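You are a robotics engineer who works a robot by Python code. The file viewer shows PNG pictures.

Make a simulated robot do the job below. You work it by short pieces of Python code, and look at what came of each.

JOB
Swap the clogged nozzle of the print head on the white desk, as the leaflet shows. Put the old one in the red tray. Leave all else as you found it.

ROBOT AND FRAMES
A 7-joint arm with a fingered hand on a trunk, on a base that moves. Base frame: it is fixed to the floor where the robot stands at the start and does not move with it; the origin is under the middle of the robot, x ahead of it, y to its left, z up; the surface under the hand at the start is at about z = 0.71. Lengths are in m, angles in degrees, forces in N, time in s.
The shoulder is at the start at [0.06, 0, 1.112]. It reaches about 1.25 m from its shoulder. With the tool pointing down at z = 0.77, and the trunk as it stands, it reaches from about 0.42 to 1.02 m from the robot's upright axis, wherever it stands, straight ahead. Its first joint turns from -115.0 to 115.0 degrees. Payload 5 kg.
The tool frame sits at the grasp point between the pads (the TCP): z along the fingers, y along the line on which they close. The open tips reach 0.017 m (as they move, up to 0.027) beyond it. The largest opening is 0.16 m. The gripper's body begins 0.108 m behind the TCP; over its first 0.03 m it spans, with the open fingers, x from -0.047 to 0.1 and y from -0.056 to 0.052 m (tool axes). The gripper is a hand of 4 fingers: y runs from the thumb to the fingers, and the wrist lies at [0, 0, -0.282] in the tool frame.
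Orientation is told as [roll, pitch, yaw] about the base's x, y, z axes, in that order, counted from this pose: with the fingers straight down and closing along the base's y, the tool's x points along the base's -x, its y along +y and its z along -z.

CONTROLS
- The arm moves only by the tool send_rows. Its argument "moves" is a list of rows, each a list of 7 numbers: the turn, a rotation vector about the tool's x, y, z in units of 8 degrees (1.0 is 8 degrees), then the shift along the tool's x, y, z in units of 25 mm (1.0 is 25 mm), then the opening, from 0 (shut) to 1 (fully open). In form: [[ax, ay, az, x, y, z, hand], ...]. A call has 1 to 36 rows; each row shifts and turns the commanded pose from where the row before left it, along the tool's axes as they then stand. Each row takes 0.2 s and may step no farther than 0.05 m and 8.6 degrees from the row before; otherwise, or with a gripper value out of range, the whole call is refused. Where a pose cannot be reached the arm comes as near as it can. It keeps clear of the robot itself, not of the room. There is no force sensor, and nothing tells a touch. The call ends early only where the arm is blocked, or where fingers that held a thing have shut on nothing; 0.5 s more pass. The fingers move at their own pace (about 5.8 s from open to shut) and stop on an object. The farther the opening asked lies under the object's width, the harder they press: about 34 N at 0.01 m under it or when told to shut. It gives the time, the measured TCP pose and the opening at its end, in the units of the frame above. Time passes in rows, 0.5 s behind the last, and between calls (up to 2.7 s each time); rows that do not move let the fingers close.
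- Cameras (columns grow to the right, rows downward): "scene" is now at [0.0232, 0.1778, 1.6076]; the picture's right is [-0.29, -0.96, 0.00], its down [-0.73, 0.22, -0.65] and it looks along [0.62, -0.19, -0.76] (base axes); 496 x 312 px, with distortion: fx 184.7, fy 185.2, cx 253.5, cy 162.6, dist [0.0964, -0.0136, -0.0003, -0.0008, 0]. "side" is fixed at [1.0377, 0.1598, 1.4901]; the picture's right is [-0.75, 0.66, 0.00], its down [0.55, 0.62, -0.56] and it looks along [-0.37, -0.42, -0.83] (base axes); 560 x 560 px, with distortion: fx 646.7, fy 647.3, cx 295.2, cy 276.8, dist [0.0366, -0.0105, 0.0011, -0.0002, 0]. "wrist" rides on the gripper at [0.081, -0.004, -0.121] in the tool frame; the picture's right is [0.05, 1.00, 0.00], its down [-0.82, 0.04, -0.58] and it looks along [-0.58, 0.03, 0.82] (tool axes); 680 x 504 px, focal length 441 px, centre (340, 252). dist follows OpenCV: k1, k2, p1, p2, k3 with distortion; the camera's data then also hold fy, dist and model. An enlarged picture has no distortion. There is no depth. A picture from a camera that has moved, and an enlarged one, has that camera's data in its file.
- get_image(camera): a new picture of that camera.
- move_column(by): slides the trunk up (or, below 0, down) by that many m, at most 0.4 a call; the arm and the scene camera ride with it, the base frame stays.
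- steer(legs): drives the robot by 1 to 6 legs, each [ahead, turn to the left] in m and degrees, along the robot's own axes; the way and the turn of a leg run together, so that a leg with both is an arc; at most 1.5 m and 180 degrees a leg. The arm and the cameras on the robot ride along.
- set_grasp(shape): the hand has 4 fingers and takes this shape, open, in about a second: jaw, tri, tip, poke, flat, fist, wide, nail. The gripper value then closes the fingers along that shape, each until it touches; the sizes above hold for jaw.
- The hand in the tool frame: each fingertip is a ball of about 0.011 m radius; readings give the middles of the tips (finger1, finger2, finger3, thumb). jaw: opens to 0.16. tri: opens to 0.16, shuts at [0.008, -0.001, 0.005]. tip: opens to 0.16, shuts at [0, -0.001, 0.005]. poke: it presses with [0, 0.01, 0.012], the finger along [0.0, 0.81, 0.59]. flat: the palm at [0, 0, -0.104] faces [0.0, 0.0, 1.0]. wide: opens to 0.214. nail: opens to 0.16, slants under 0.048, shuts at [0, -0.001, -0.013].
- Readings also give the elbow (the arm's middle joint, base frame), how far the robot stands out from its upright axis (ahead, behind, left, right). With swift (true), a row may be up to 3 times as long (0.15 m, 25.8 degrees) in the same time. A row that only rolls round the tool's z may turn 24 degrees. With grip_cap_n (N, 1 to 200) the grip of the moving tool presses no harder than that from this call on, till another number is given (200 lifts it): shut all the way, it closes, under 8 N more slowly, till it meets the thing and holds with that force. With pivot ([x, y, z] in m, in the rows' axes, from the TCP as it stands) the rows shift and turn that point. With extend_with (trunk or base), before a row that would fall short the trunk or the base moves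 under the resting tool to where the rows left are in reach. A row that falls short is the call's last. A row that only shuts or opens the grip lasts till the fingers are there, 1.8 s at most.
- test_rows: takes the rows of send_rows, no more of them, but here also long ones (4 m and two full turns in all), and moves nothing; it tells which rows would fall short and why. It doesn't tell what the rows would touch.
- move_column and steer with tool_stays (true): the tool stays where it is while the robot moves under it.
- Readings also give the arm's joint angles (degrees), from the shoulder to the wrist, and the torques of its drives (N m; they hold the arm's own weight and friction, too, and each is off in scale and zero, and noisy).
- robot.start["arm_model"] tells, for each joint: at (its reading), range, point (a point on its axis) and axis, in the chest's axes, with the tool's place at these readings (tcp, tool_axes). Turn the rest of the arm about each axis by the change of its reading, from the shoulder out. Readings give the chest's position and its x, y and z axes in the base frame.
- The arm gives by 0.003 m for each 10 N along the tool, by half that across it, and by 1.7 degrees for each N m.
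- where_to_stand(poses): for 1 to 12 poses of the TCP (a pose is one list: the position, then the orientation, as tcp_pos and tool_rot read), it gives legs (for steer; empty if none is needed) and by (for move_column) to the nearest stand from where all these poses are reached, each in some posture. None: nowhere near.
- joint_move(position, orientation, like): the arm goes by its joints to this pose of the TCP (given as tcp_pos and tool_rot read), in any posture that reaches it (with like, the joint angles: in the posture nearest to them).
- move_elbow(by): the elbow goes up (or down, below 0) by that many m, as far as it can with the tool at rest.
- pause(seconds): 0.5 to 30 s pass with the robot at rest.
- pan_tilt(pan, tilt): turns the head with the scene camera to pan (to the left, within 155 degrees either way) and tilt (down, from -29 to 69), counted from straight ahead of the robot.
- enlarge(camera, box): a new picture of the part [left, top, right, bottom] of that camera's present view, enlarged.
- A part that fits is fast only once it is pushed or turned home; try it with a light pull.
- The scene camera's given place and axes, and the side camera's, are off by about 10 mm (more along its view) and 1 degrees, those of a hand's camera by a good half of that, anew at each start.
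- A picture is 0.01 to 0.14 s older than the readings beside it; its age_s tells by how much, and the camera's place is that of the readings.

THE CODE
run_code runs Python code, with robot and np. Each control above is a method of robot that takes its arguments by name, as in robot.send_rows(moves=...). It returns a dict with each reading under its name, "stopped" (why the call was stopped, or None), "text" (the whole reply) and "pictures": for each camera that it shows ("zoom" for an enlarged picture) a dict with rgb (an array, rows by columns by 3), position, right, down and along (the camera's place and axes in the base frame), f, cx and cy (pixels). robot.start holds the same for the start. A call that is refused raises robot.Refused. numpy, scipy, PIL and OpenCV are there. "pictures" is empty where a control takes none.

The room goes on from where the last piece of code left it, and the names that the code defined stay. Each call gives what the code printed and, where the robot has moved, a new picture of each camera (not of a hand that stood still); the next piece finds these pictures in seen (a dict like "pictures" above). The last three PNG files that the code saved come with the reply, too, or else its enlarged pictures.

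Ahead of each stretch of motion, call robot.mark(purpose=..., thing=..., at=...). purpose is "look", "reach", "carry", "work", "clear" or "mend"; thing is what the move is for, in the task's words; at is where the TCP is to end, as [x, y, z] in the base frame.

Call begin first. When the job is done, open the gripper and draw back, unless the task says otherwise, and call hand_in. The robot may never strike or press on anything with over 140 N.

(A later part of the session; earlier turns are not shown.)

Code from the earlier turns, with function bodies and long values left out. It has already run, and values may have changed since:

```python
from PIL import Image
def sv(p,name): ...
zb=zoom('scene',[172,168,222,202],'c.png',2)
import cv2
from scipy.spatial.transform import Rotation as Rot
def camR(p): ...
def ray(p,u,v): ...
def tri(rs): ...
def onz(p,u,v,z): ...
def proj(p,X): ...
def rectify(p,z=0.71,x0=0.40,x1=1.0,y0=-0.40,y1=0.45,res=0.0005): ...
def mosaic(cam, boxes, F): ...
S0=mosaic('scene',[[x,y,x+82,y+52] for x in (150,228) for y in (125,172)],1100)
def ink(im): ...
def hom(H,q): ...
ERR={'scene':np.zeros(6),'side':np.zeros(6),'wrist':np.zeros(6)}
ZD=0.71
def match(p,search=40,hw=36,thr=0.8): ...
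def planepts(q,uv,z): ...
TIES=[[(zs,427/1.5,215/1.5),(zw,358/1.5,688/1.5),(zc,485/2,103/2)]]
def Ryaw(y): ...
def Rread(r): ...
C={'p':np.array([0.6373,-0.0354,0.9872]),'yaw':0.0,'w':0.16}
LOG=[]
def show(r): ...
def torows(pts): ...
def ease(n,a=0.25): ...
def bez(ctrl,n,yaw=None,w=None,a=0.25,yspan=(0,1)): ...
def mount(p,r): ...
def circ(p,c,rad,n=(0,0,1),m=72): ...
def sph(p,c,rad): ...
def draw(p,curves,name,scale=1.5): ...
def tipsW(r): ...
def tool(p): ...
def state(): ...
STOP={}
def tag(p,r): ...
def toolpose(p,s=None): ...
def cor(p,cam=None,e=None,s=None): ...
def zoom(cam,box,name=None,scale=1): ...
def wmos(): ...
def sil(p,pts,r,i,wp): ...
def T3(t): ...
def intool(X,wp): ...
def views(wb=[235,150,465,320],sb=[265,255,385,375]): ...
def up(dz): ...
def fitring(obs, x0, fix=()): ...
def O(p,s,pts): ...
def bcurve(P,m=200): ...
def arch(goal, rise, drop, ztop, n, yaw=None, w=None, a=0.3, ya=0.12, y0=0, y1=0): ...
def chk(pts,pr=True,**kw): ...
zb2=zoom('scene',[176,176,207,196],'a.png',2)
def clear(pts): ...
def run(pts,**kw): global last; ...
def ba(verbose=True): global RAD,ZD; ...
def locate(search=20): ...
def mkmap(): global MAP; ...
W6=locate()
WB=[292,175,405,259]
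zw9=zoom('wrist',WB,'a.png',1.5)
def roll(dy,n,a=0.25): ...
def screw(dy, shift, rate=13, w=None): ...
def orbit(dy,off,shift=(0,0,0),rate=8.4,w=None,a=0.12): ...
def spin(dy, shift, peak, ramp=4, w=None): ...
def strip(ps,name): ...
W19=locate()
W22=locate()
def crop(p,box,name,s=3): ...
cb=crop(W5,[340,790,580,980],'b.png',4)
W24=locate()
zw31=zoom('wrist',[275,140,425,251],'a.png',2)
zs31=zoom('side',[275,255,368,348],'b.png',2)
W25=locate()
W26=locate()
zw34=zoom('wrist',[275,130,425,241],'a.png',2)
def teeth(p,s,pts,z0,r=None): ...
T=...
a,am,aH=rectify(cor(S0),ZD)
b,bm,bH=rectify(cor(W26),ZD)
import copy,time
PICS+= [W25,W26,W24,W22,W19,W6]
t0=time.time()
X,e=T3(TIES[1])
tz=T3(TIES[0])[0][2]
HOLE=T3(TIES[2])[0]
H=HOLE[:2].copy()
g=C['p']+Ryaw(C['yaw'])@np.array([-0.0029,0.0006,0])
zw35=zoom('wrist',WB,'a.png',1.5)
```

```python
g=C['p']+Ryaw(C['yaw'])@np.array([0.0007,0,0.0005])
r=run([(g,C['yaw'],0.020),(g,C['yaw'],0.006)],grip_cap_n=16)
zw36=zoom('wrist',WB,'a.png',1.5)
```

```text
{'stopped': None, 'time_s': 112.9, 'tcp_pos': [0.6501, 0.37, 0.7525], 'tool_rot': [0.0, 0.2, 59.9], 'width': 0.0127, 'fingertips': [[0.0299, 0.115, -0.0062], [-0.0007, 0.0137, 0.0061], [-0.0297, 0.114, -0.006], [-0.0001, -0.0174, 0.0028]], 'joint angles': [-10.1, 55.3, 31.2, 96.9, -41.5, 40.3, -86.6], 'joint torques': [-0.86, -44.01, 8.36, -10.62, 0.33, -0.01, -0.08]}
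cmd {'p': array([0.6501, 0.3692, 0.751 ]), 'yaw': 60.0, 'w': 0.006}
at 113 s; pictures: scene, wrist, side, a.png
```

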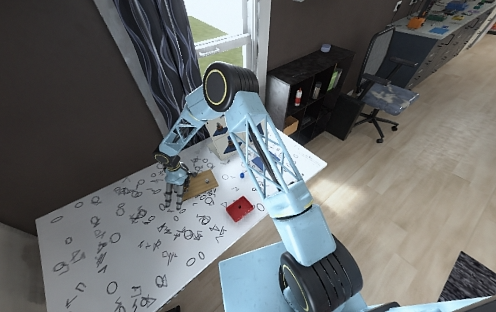

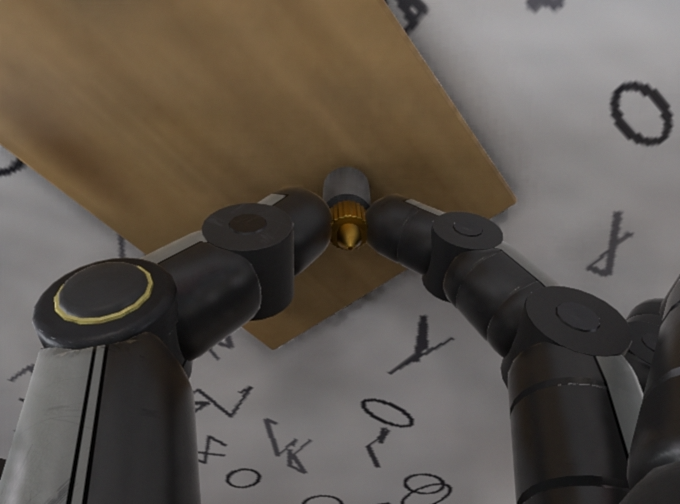

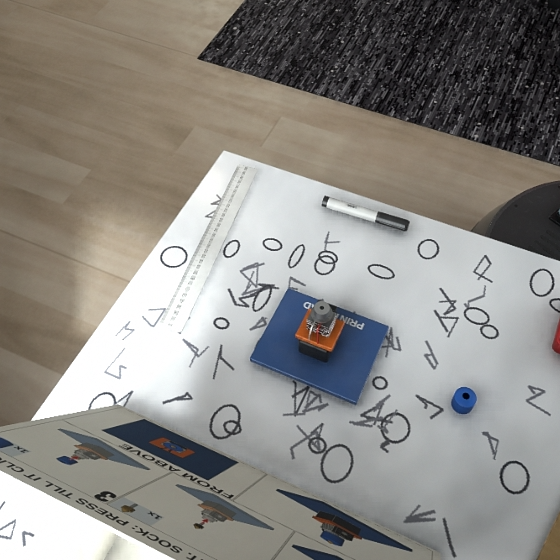

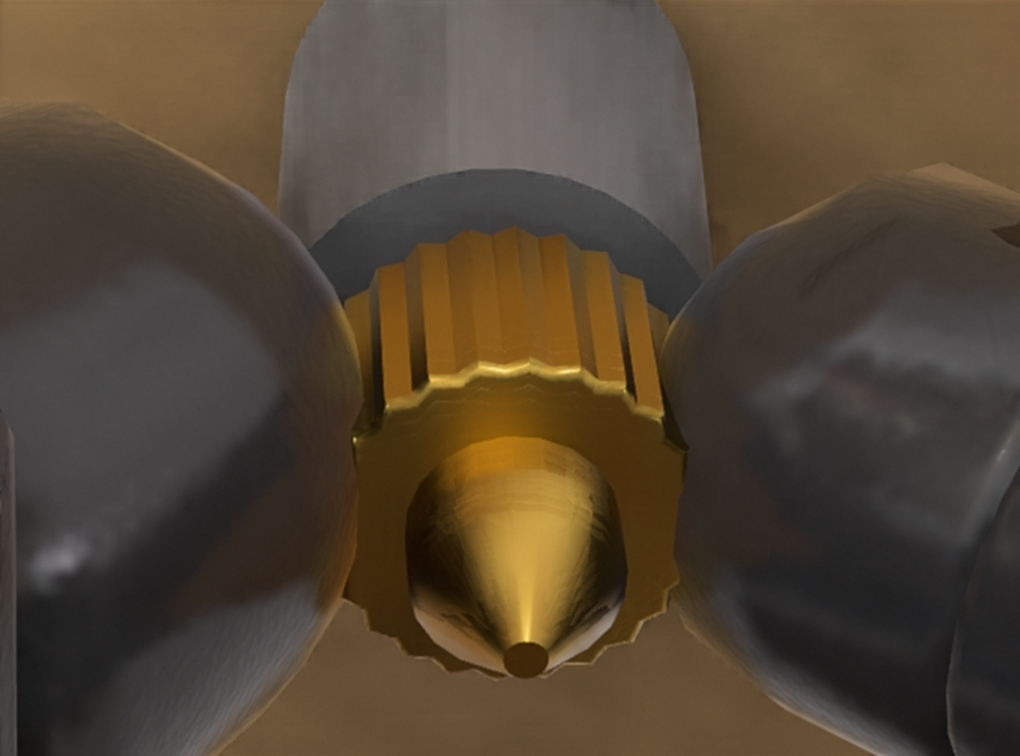

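```python
robot.mark(purpose='carry',thing='new nozzle into the print head',at=[H[0],H[1],0.825])
Cs=dict(C);lift=[(C['p']+[0,0,z],C['yaw'],C['w']) for z in(0.0008,0.003,0.007,0.013,0.021,0.033)]
P=np.vstack([bcurve([lift[-1][0],[*C['p'][:2],0.90],[0.7450,-0.1330,0.915],[0.7450,-0.1330,0.852]]),bcurve([[0.7450,-0.1330,0.852],[0.7450,-0.1330,0.8445]],10)])
s=np.r_[0,np.cumsum(np.linalg.norm(np.diff(P,axis=0),axis=1))]
v=np.r_[17,23,29,np.full(11,35),31,26,21,16,11,6,2.5];v=v/v.sum()*s[-1]
pts=lift+[(np.array([np.interp(e,s,P[:,k]) for k in range(3)]),60+10*e/s[-1],C['w']) for e in np.cumsum(v)]
chk(pts,False);r=run(pts)
W28=locate();print('hole in tool',intool(HOLE,W28))
IB=[280,150,420,254]
zw37=zoom('wrist',IB,'a.png',2)
zs37=zoom('side',[275,255,368,348],'b.png',2)
```

```text
max turn 0.616740088105729 max step 0.03483137893569419
every row is in reach
fingertips at the last pose, as now bent (base frame): [[0.628, -0.121, 0.852], [0.733, -0.127, 0.84], [0.649, -0.065, 0.852], [0.763, -0.138, 0.843]]
{'stopped': None, 'time_s': 118.7, 'tcp_pos': [0.7444, -0.1322, 0.8462], 'tool_rot': [-0.1, 0.0, 70.0], 'width': 0.0108, 'fingertips': [[0.0296, 0.0964, 0.0039], [-0.0007, 0.0137, 0.0061], [-0.0299, 0.1083, -0.001], [-0.0004, -0.0177, 0.0032]], 'joint angles': [37.8, 49.0, 38.6, 97.6, -39.6, 47.8, -141.3], 'joint torques': [-1.74, -42.1, 9.7, -11.39, 0.44, -0.09, -0.11]}
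cmd {'p': array([ 0.745 , -0.133 ,  0.8445]), 'yaw': 70.0, 'w': 0.006}
12 marks, rms 0.08 tool [ 0.7459 -0.133   0.8464] [-0.1242 -0.0157 70.1041] off cmd mm [ 0.9025 -0.0079  1.8735]
hole in tool [-0.0007  0.0009  0.0377]
at 119 s; pictures: scene, wrist, side, a.png, b.png
```

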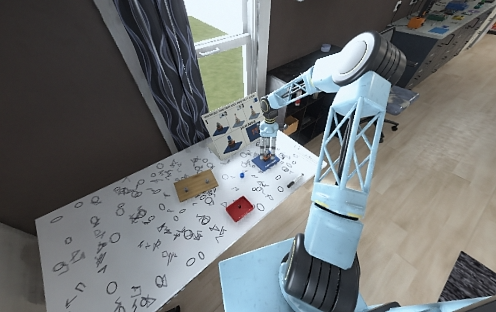

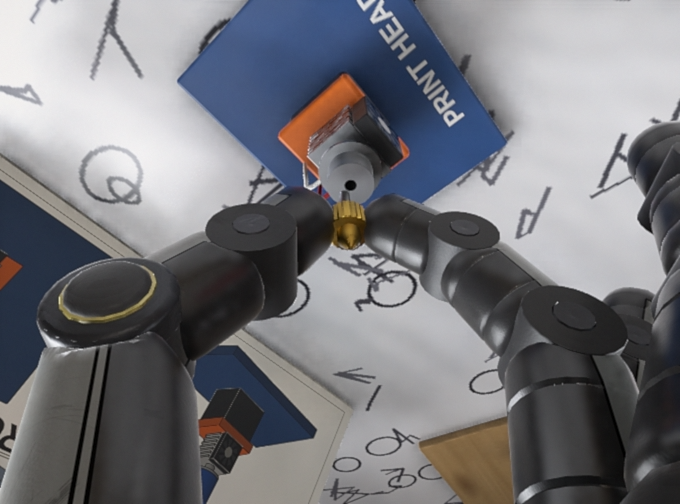

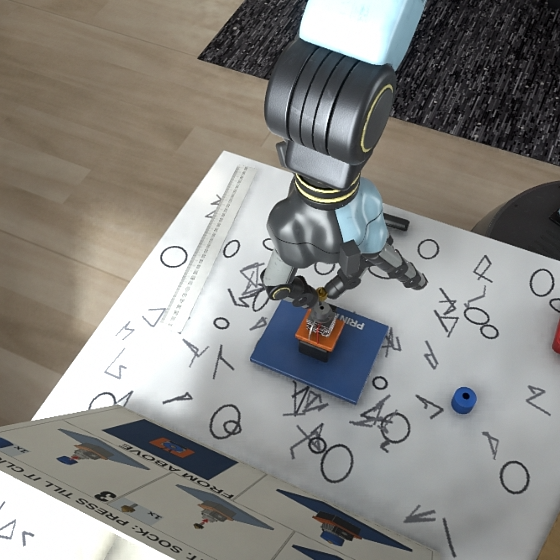

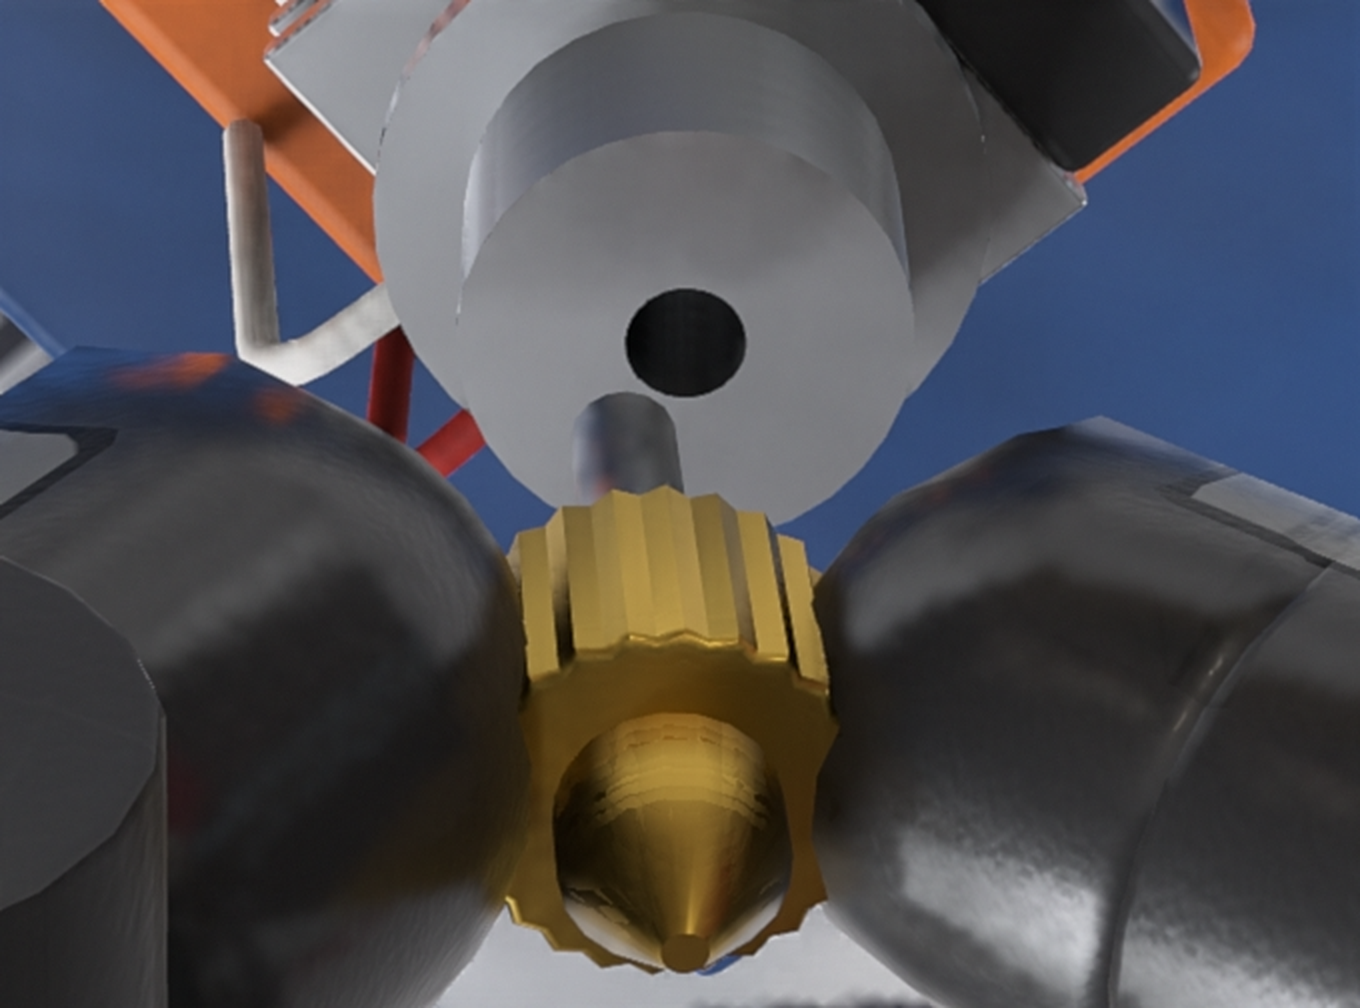

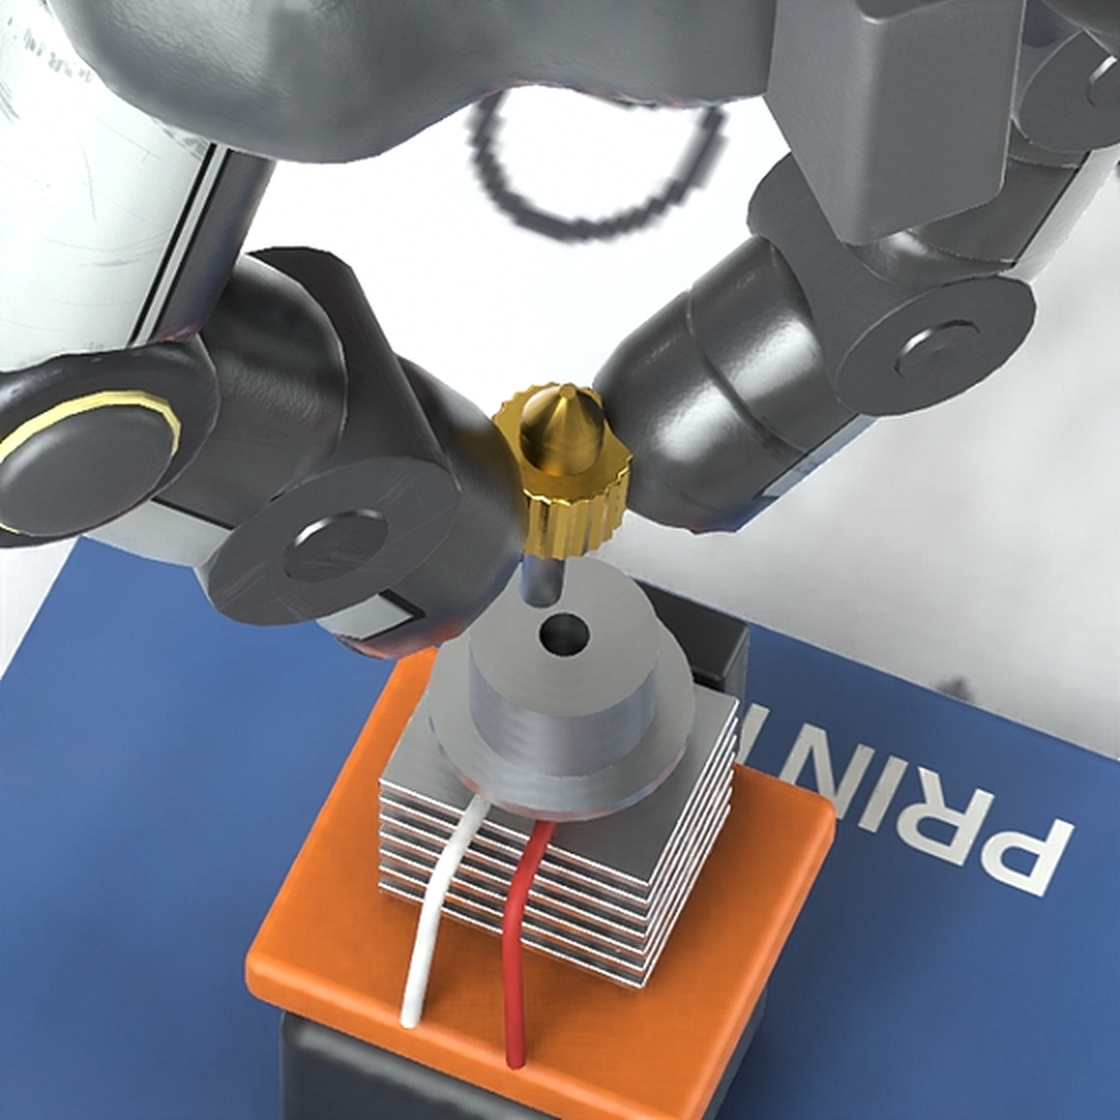

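```python
ho,e=T3([(zw37,685.5/2,342.5/2),(zs37,564/2,634.5/2)]);print('hole',ho,e,ho-HOLE)
STOP[zw37['stop']][3:]-=ho-HOLE
ho,e=T3([(zw37,685.5/2,342.5/2),(zs37,564/2,634.5/2)]);print('hole',ho,e,ho-HOLE)
nt,e=T3([(zw37,685/2,953/2),(zs37,567/2,391/2)]);print('tip',nt,e,intool(nt,zw37))
se=fitring(O(zw37,2,[(625,392),(588,406),(662,405)])+O(zs37,2,[(541,608),(524,599),(558,600)]),[*H,0.816,0.002],fix=(3,));print(se,intool(se[0][:3],zw37))
se=se[0][:3];ax=(nt-se);print('len',np.linalg.norm(ax));ax/=np.linalg.norm(ax)
print('axis',np.degrees(ax[:2]),'in tool',np.degrees((toolpose(zw37)[1].T@ax)[:2]),'stem - hole mm',(se-ho)*1000,'hole in tool',intool(ho,zw37))
q=cor(zw37);draw(zw37,[circ(q,se,0.002,ax),circ(q,nt-ax*0.0092,0.0072,ax),circ(q,nt-ax*0.0193,0.0072,ax),circ(q,ho,0.0025),circ(q,ho,0.0095)],'a.png',2)
q=cor(zs37);draw(zs37,[circ(q,se,0.002,ax),circ(q,nt-ax*0.0092,0.0072,ax),circ(q,nt-ax*0.0193,0.0072,ax),circ(q,ho,0.0025),circ(q,ho,0.0095)],'b.png',4)
Image.open('b.png').crop((800,700,1500,1500)).save('b.png')
```

```text
hole [ 0.7454 -0.132   0.8088] [7.168066546596126e-05, 7.168066546597556e-05] [0.     0.0001 0.0001]
hole [ 0.7454 -0.132   0.8087] [4.4292234341786606e-05, 4.429223434174332e-05] [-0.  0.  0.]
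tip [ 0.7458 -0.1327  0.8534] [4.565639869759673e-05, 4.565639869750248e-05] [-0.0003  0.0002 -0.0072]
(array([ 0.7476, -0.1333,  0.818 ,  0.002 ]), array([-0.02, -0.01,  0.03,  0.03, -0.  , -0.03])) [-0.0003 -0.0016  0.0283]
len 0.03552527883759531
axis [-2.8362  1.0317] in tool [-0.0206  2.894 ] stem - hole mm [ 2.2206 -1.2946  9.3158] hole in tool [-0.0008  0.0009  0.0376]
at 119 s; pictures: a.png, b.png
```

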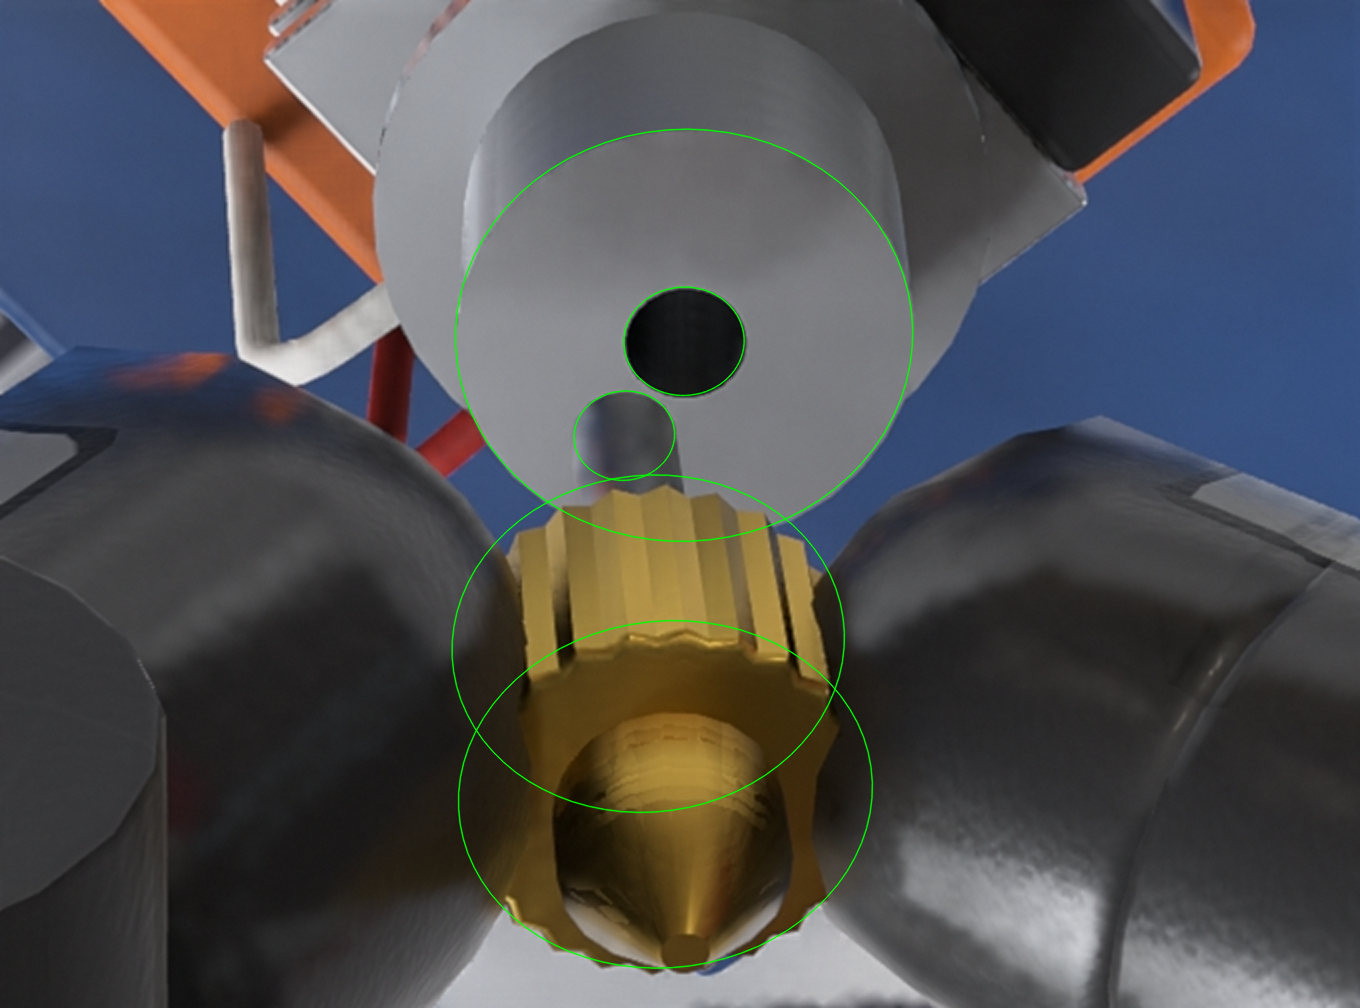

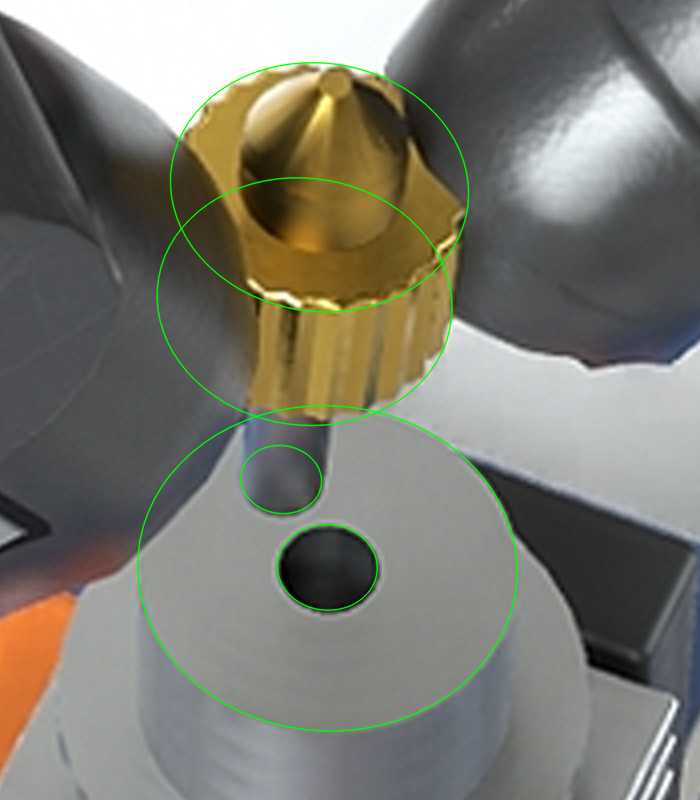

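```python
C['tilt']=np.zeros(3)
def Rc(y,t): return Ryaw(y)@Rot.from_rotvec(t,degrees=True).as_matrix()
def torows(pts):
    p=C['p'].copy();R=Rc(C['yaw'],C['tilt']);rows=[];t=C['tilt']
    for a in pts:
        q,yy,w=a[:3];t=a[3] if len(a)>3 else t
        R2=Rc(yy,t);d=R.T@(np.array(q)-p);rv=Rot.from_matrix(R.T@R2).as_rotvec(degrees=True)/8
        rows.append([*map(float,rv.round(9)),*map(float,(d/0.025).round(9)),float(np.clip(w/0.16,0,1))]);p=np.array(q,float);R=R2
    return rows
def run(pts,**kw):
    global last
    rows=torows(pts); r=robot.send_rows(moves=rows,**kw); last=r
    if r['stopped']:
        y=r['tool_rot'][2];q=r['joint angles'];est=-90-1.25*q[6]
        y+=360*round((est-y)/360)
        C.update(p=np.array(r['tcp_pos']),yaw=y,tilt=Rot.from_matrix(Ryaw(y).T@Rread(r)).as_rotvec(degrees=True))
    else:
        t=C['tilt']
        for a in pts: t=np.array(a[3],float) if len(a)>3 else t
        C.update(p=np.array(pts[-1][0],float),yaw=float(pts[-1][1]),w=float(pts[-1][2]),tilt=t)
    LOG.append((dict(C),{k:v for k,v in r.items() if k!='pictures'})); show(r)
    return r
SE=intool(se,zw37);T1=np.array([-3.0,0,0])
s0=C['p']+Rc(C['yaw'],C['tilt'])@SE;d=ho+[0,0,0.002]-se
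pts=[]
for e,ez in zip((0.2,0.55,0.85,1,1),(0.1,0.35,0.65,0.9,1)):
    pts.append((s0+d*[e,e,ez]-Rc(C['yaw'],T1*e)@SE,C['yaw'],C['w'],T1*e))
chk([a for a in pts],False);r=run(pts)
W29=locate();print('hole in tool',intool(HOLE,W29))
zw38=zoom('wrist',IB,'a.png',2)
zs38=zoom('side',[275,255,368,348],'b.png',2)
```

```text
max turn 0.0 max step 0.0022124332876878178
every row is in reach
fingertips at the last pose, as now bent (base frame): [[0.644, -0.127, 0.84], [0.732, -0.126, 0.833], [0.654, -0.066, 0.845], [0.761, -0.137, 0.835]]
{'stopped': None, 'time_s': 120.0, 'tcp_pos': [0.7451, -0.131, 0.8395], 'tool_rot': [3.1, 0.0, 70.2], 'width': 0.0108, 'fingertips': [[0.0296, 0.0964, 0.0039], [-0.0007, 0.0137, 0.0061], [-0.0299, 0.1083, -0.001], [-0.0004, -0.0177, 0.0032]], 'joint angles': [37.5, 51.0, 39.0, 95.1, -38.1, 51.4, -142.9], 'joint torques': [-1.77, -42.9, 10.2, -11.84, 0.53, 0.2, -0.03]}
cmd {'p': array([ 0.7442, -0.1322,  0.8372]), 'yaw': 70.0, 'w': 0.006, 'tilt': array([-3.,  0.,  0.])}
13 marks, rms 0.08 tool [ 0.7453 -0.1306  0.8389] [ 3.0664  0.0964 70.1624] off cmd mm [1.1606 1.5922 1.6724]
hole in tool [ 0.0013 -0.0022  0.0302]
at 120 s; pictures: scene, wrist, side, a.png, b.png
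```

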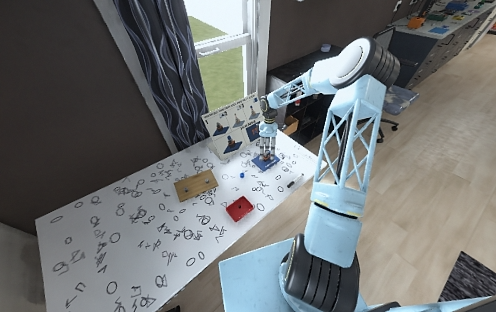

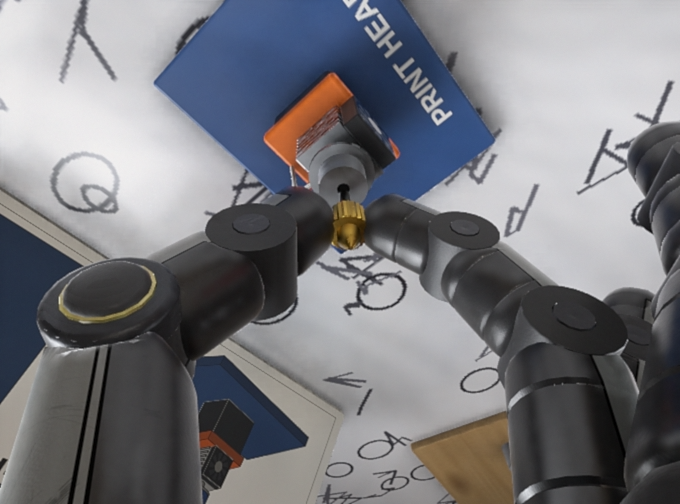

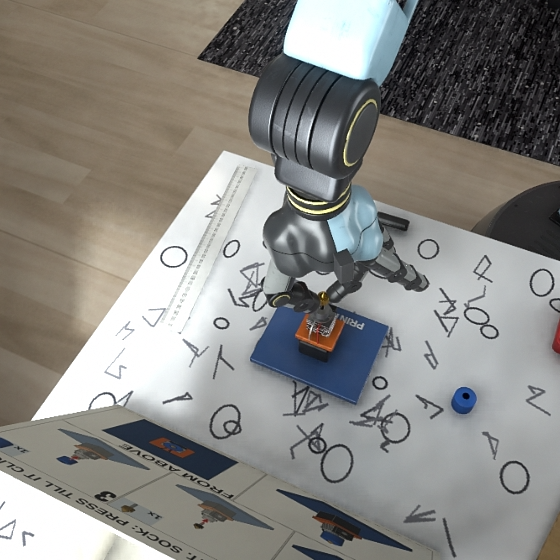

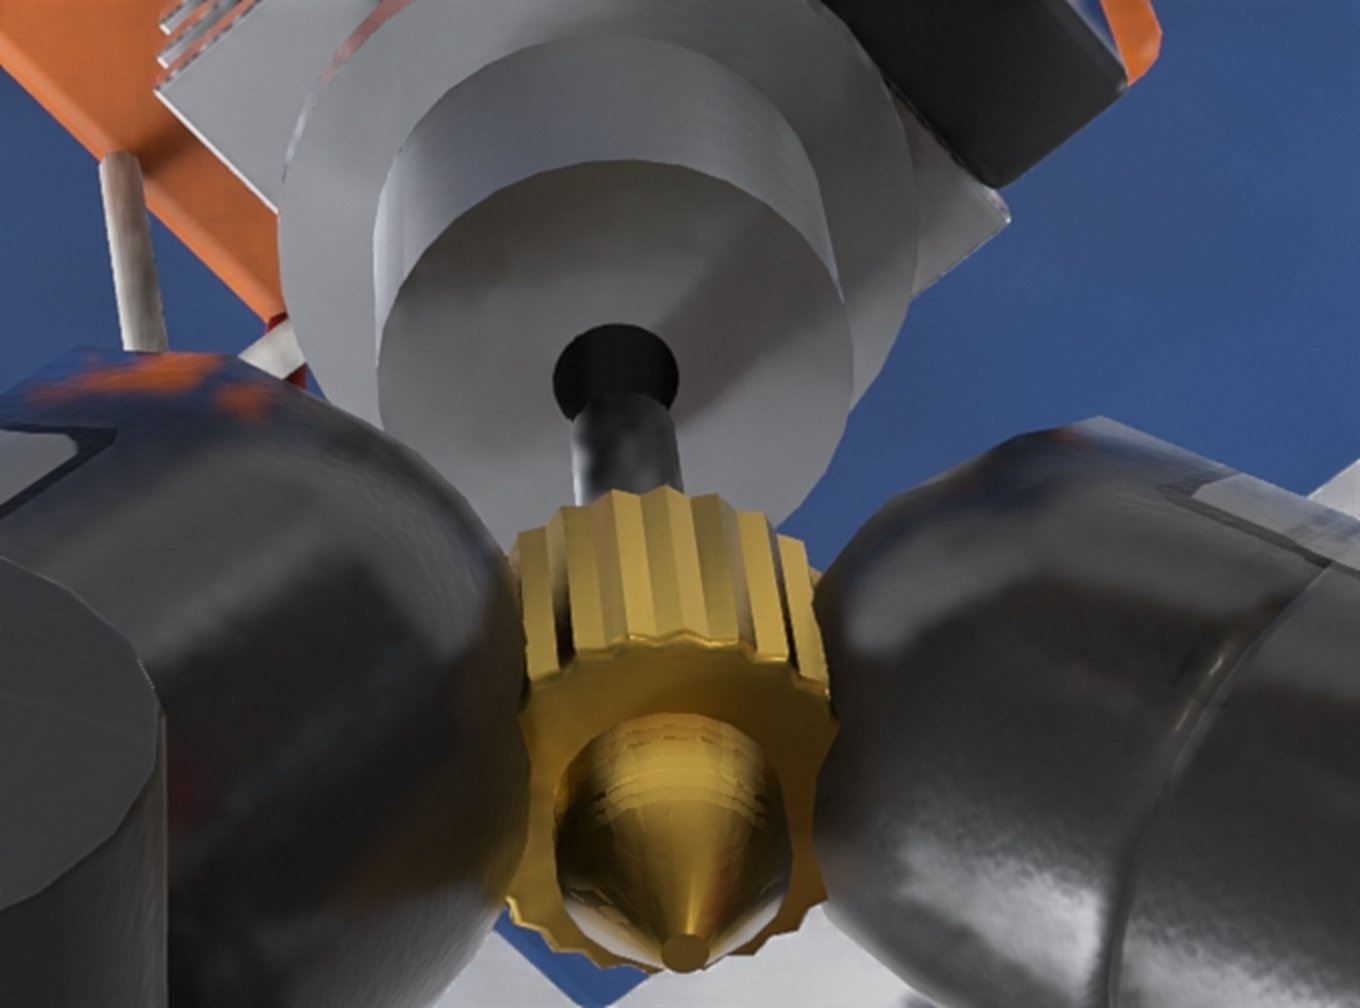

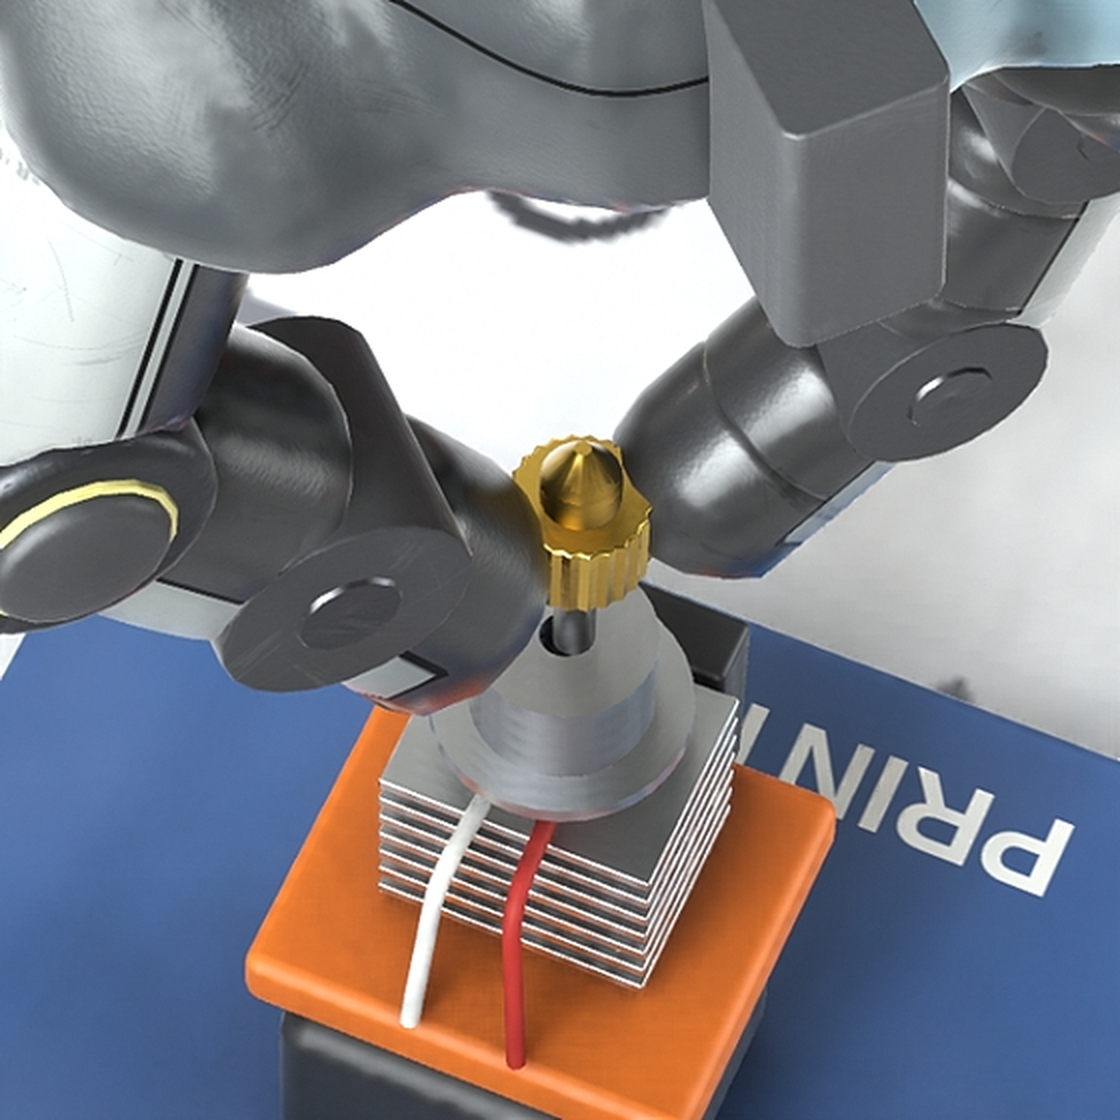

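```python
print(robot.get_image(camera='side')['text'])
zw39=zoom('wrist',IB,'a.png',2);zs39=zoom('side',[275,255,368,348])
c1=crop(zs39,[220,190,360,370],'b.png',6)
def shift(a,b,box):
    g=lambda p:cv2.cvtColor(np.asarray(p['rgb']).astype(np.uint8),cv2.COLOR_RGB2GRAY).astype(np.float32)
    T=g(a)[box[1]:box[3],box[0]:box[2]];Cc=cv2.matchTemplate(g(b),T,cv2.TM_CCOEFF_NORMED);_,mx,_,(x,y)=cv2.minMaxLoc(Cc)
    dx=0.5*(Cc[y,x-1]-Cc[y,x+1])/(Cc[y,x-1]-2*Cc[y,x]+Cc[y,x+1]);dy=0.5*(Cc[y-1,x]-Cc[y+1,x])/(Cc[y-1,x]-2*Cc[y,x]+Cc[y+1,x])
    return np.array([x+dx-box[0],y+dy-box[1]]),mx
print(shift(zw38,zw39,[260,150,355,190]),shift(zs38,zs39,[260,220,320,290]))
def nozzle(zw_,zs_,wt=(685/2,953/2)):
    sft,m=shift(zs37,zs_,[258,192,306,250]);nt,e=T3([(zw_,*wt),(zs_,567/2+sft[0],391/2+sft[1])])
    t,Rt=toolpose(zw_);s=nt+Rt@(SE-NT);print('match',round(m,2),'tip',nt,np.array(e)*1000,'stem-hole mm',(s-HOLE)*1000,'by wrist alone',(t+Rt@SE-HOLE)*1000);return s
NT=intool(nt,zw37);s=nozzle(zw39,zs39)
print(proj(cor(zw39),HOLE)*2+1)
```

```text
taken
(array([-0.0024,  0.0106], dtype=float32), 0.9995542168617249) (array([-0.0082,  0.0072], dtype=float32), 0.9997046589851379)
match 0.91 tip [ 0.7455 -0.1303  0.8462] [0.1148 0.1148] stem-hole mm [-0.0187  1.6999  2.0173] by wrist alone [0.1263 1.659  1.9384]
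[613.0905 377.3654]
at 120 s; pictures: a.png, b.png
```

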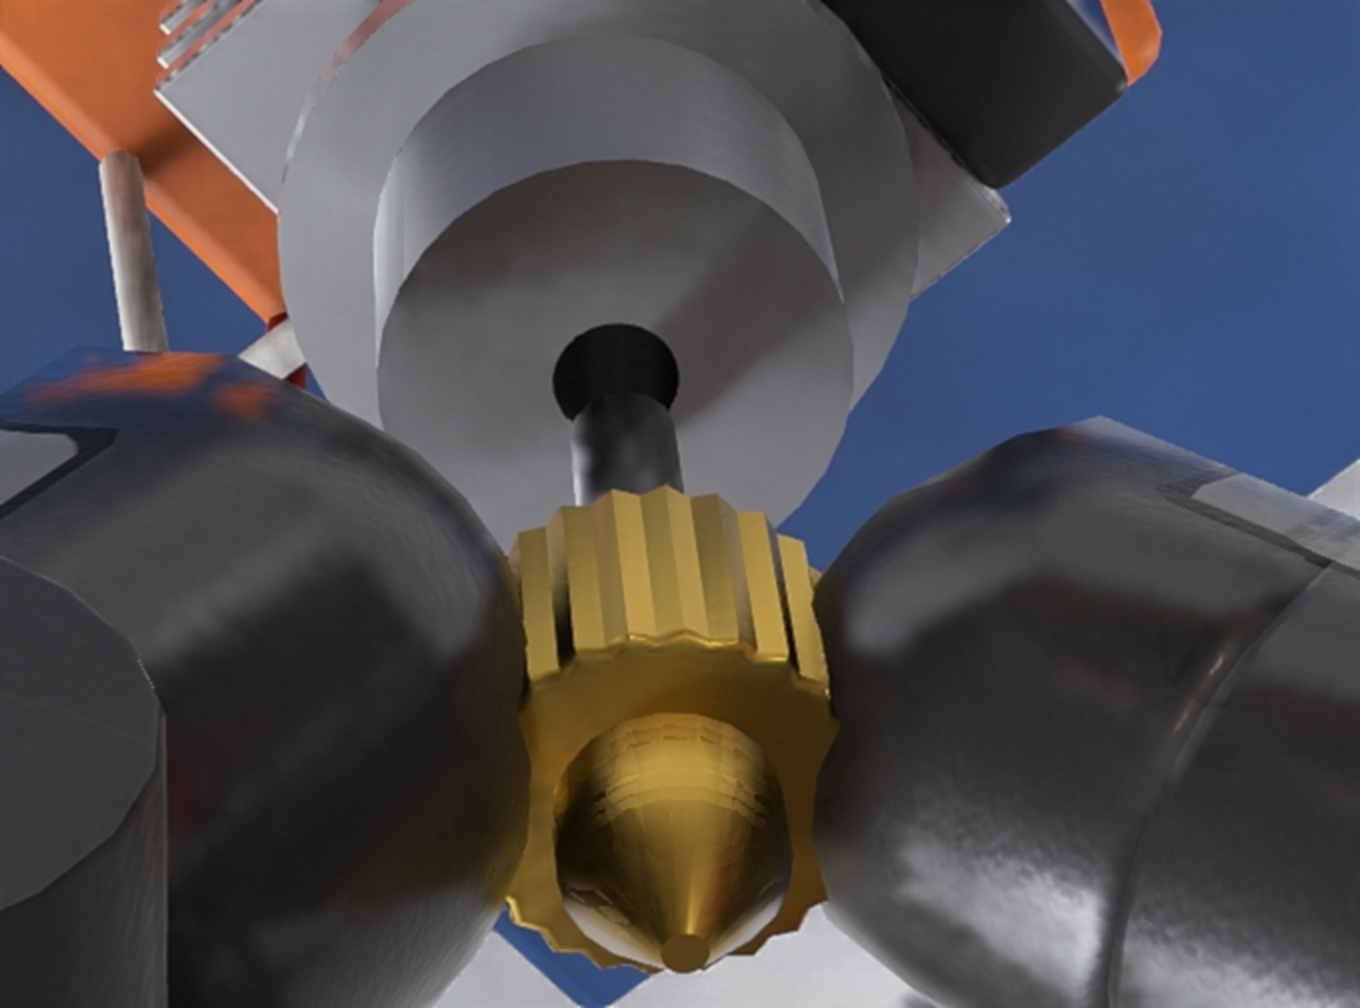

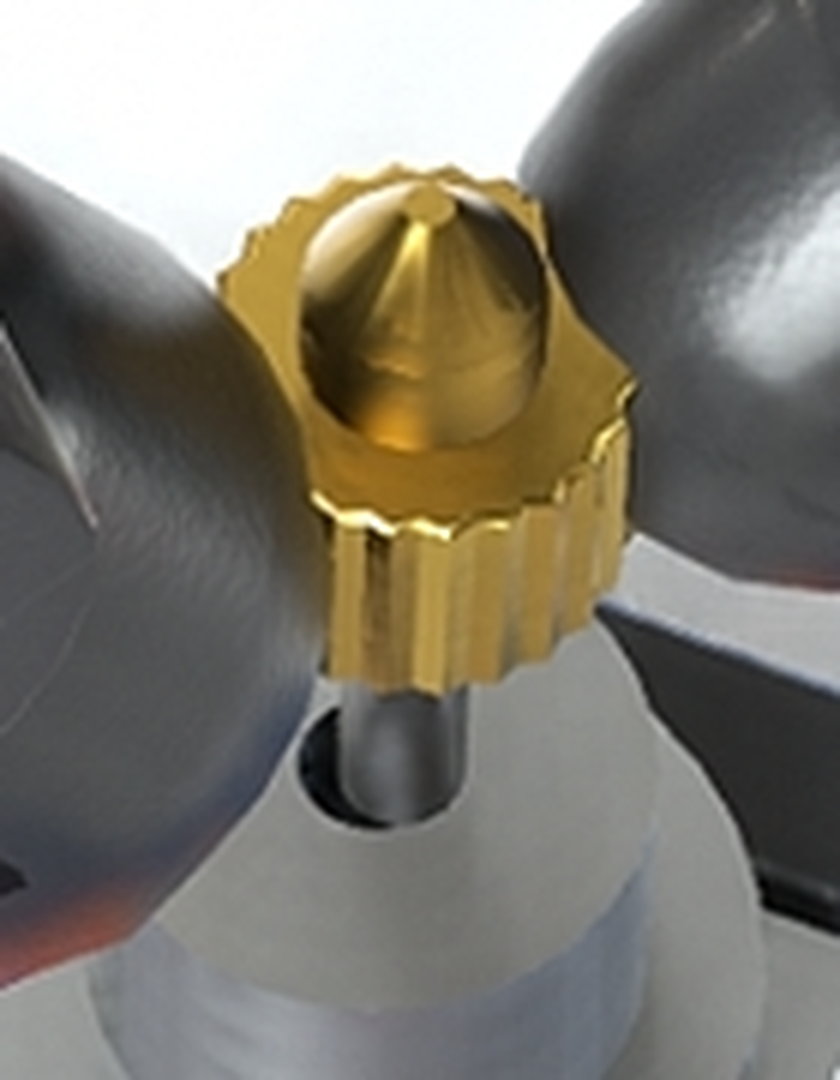

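```python
def nudge(d,n=2,hold=1):
    pts=[(C['p']+np.array(d)*e,C['yaw'],C['w']) for e in np.r_[ease(n,0.5),np.ones(hold)]];return run(pts)
r=nudge([0,-0.0013,-0.0009])
W30=locate()
zw40=zoom('wrist',IB,'a.png',2);zs40=zoom('side',[275,255,368,348]);crop(zs40,[220,190,360,370],'b.png',6)
s=nozzle(zw40,zs40)
```

```text
{'stopped': None, 'time_s': 120.6, 'tcp_pos': [0.7459, -0.1322, 0.8379], 'tool_rot': [3.2, 0.1, 70.1], 'width': 0.0108, 'fingertips': [[0.0296, 0.0964, 0.0039], [-0.0007, 0.0137, 0.0061], [-0.0299, 0.1083, -0.001], [-0.0004, -0.0177, 0.0032]], 'joint angles': [37.5, 51.1, 38.9, 95.0, -38.2, 51.3, -142.9], 'joint torques': [-1.95, -43.12, 10.85, -11.33, 0.5, 0.16, -0.17]}
cmd {'p': array([ 0.7442, -0.1335,  0.8363]), 'yaw': 70.0, 'w': 0.006, 'tilt': array([-3.,  0.,  0.])}
13 marks, rms 0.12 tool [ 0.7453 -0.132   0.8376] [ 3.1151  0.1202 70.1203] off cmd mm [1.1604 1.5553 1.2725]
match 0.91 tip [ 0.7455 -0.1316  0.8449] [0.1686 0.1686] stem-hole mm [-0.0912  0.39    0.7189] by wrist alone [0.0997 0.3191 0.6383]
at 121 s; pictures: scene, wrist, side, a.png, b.png
```

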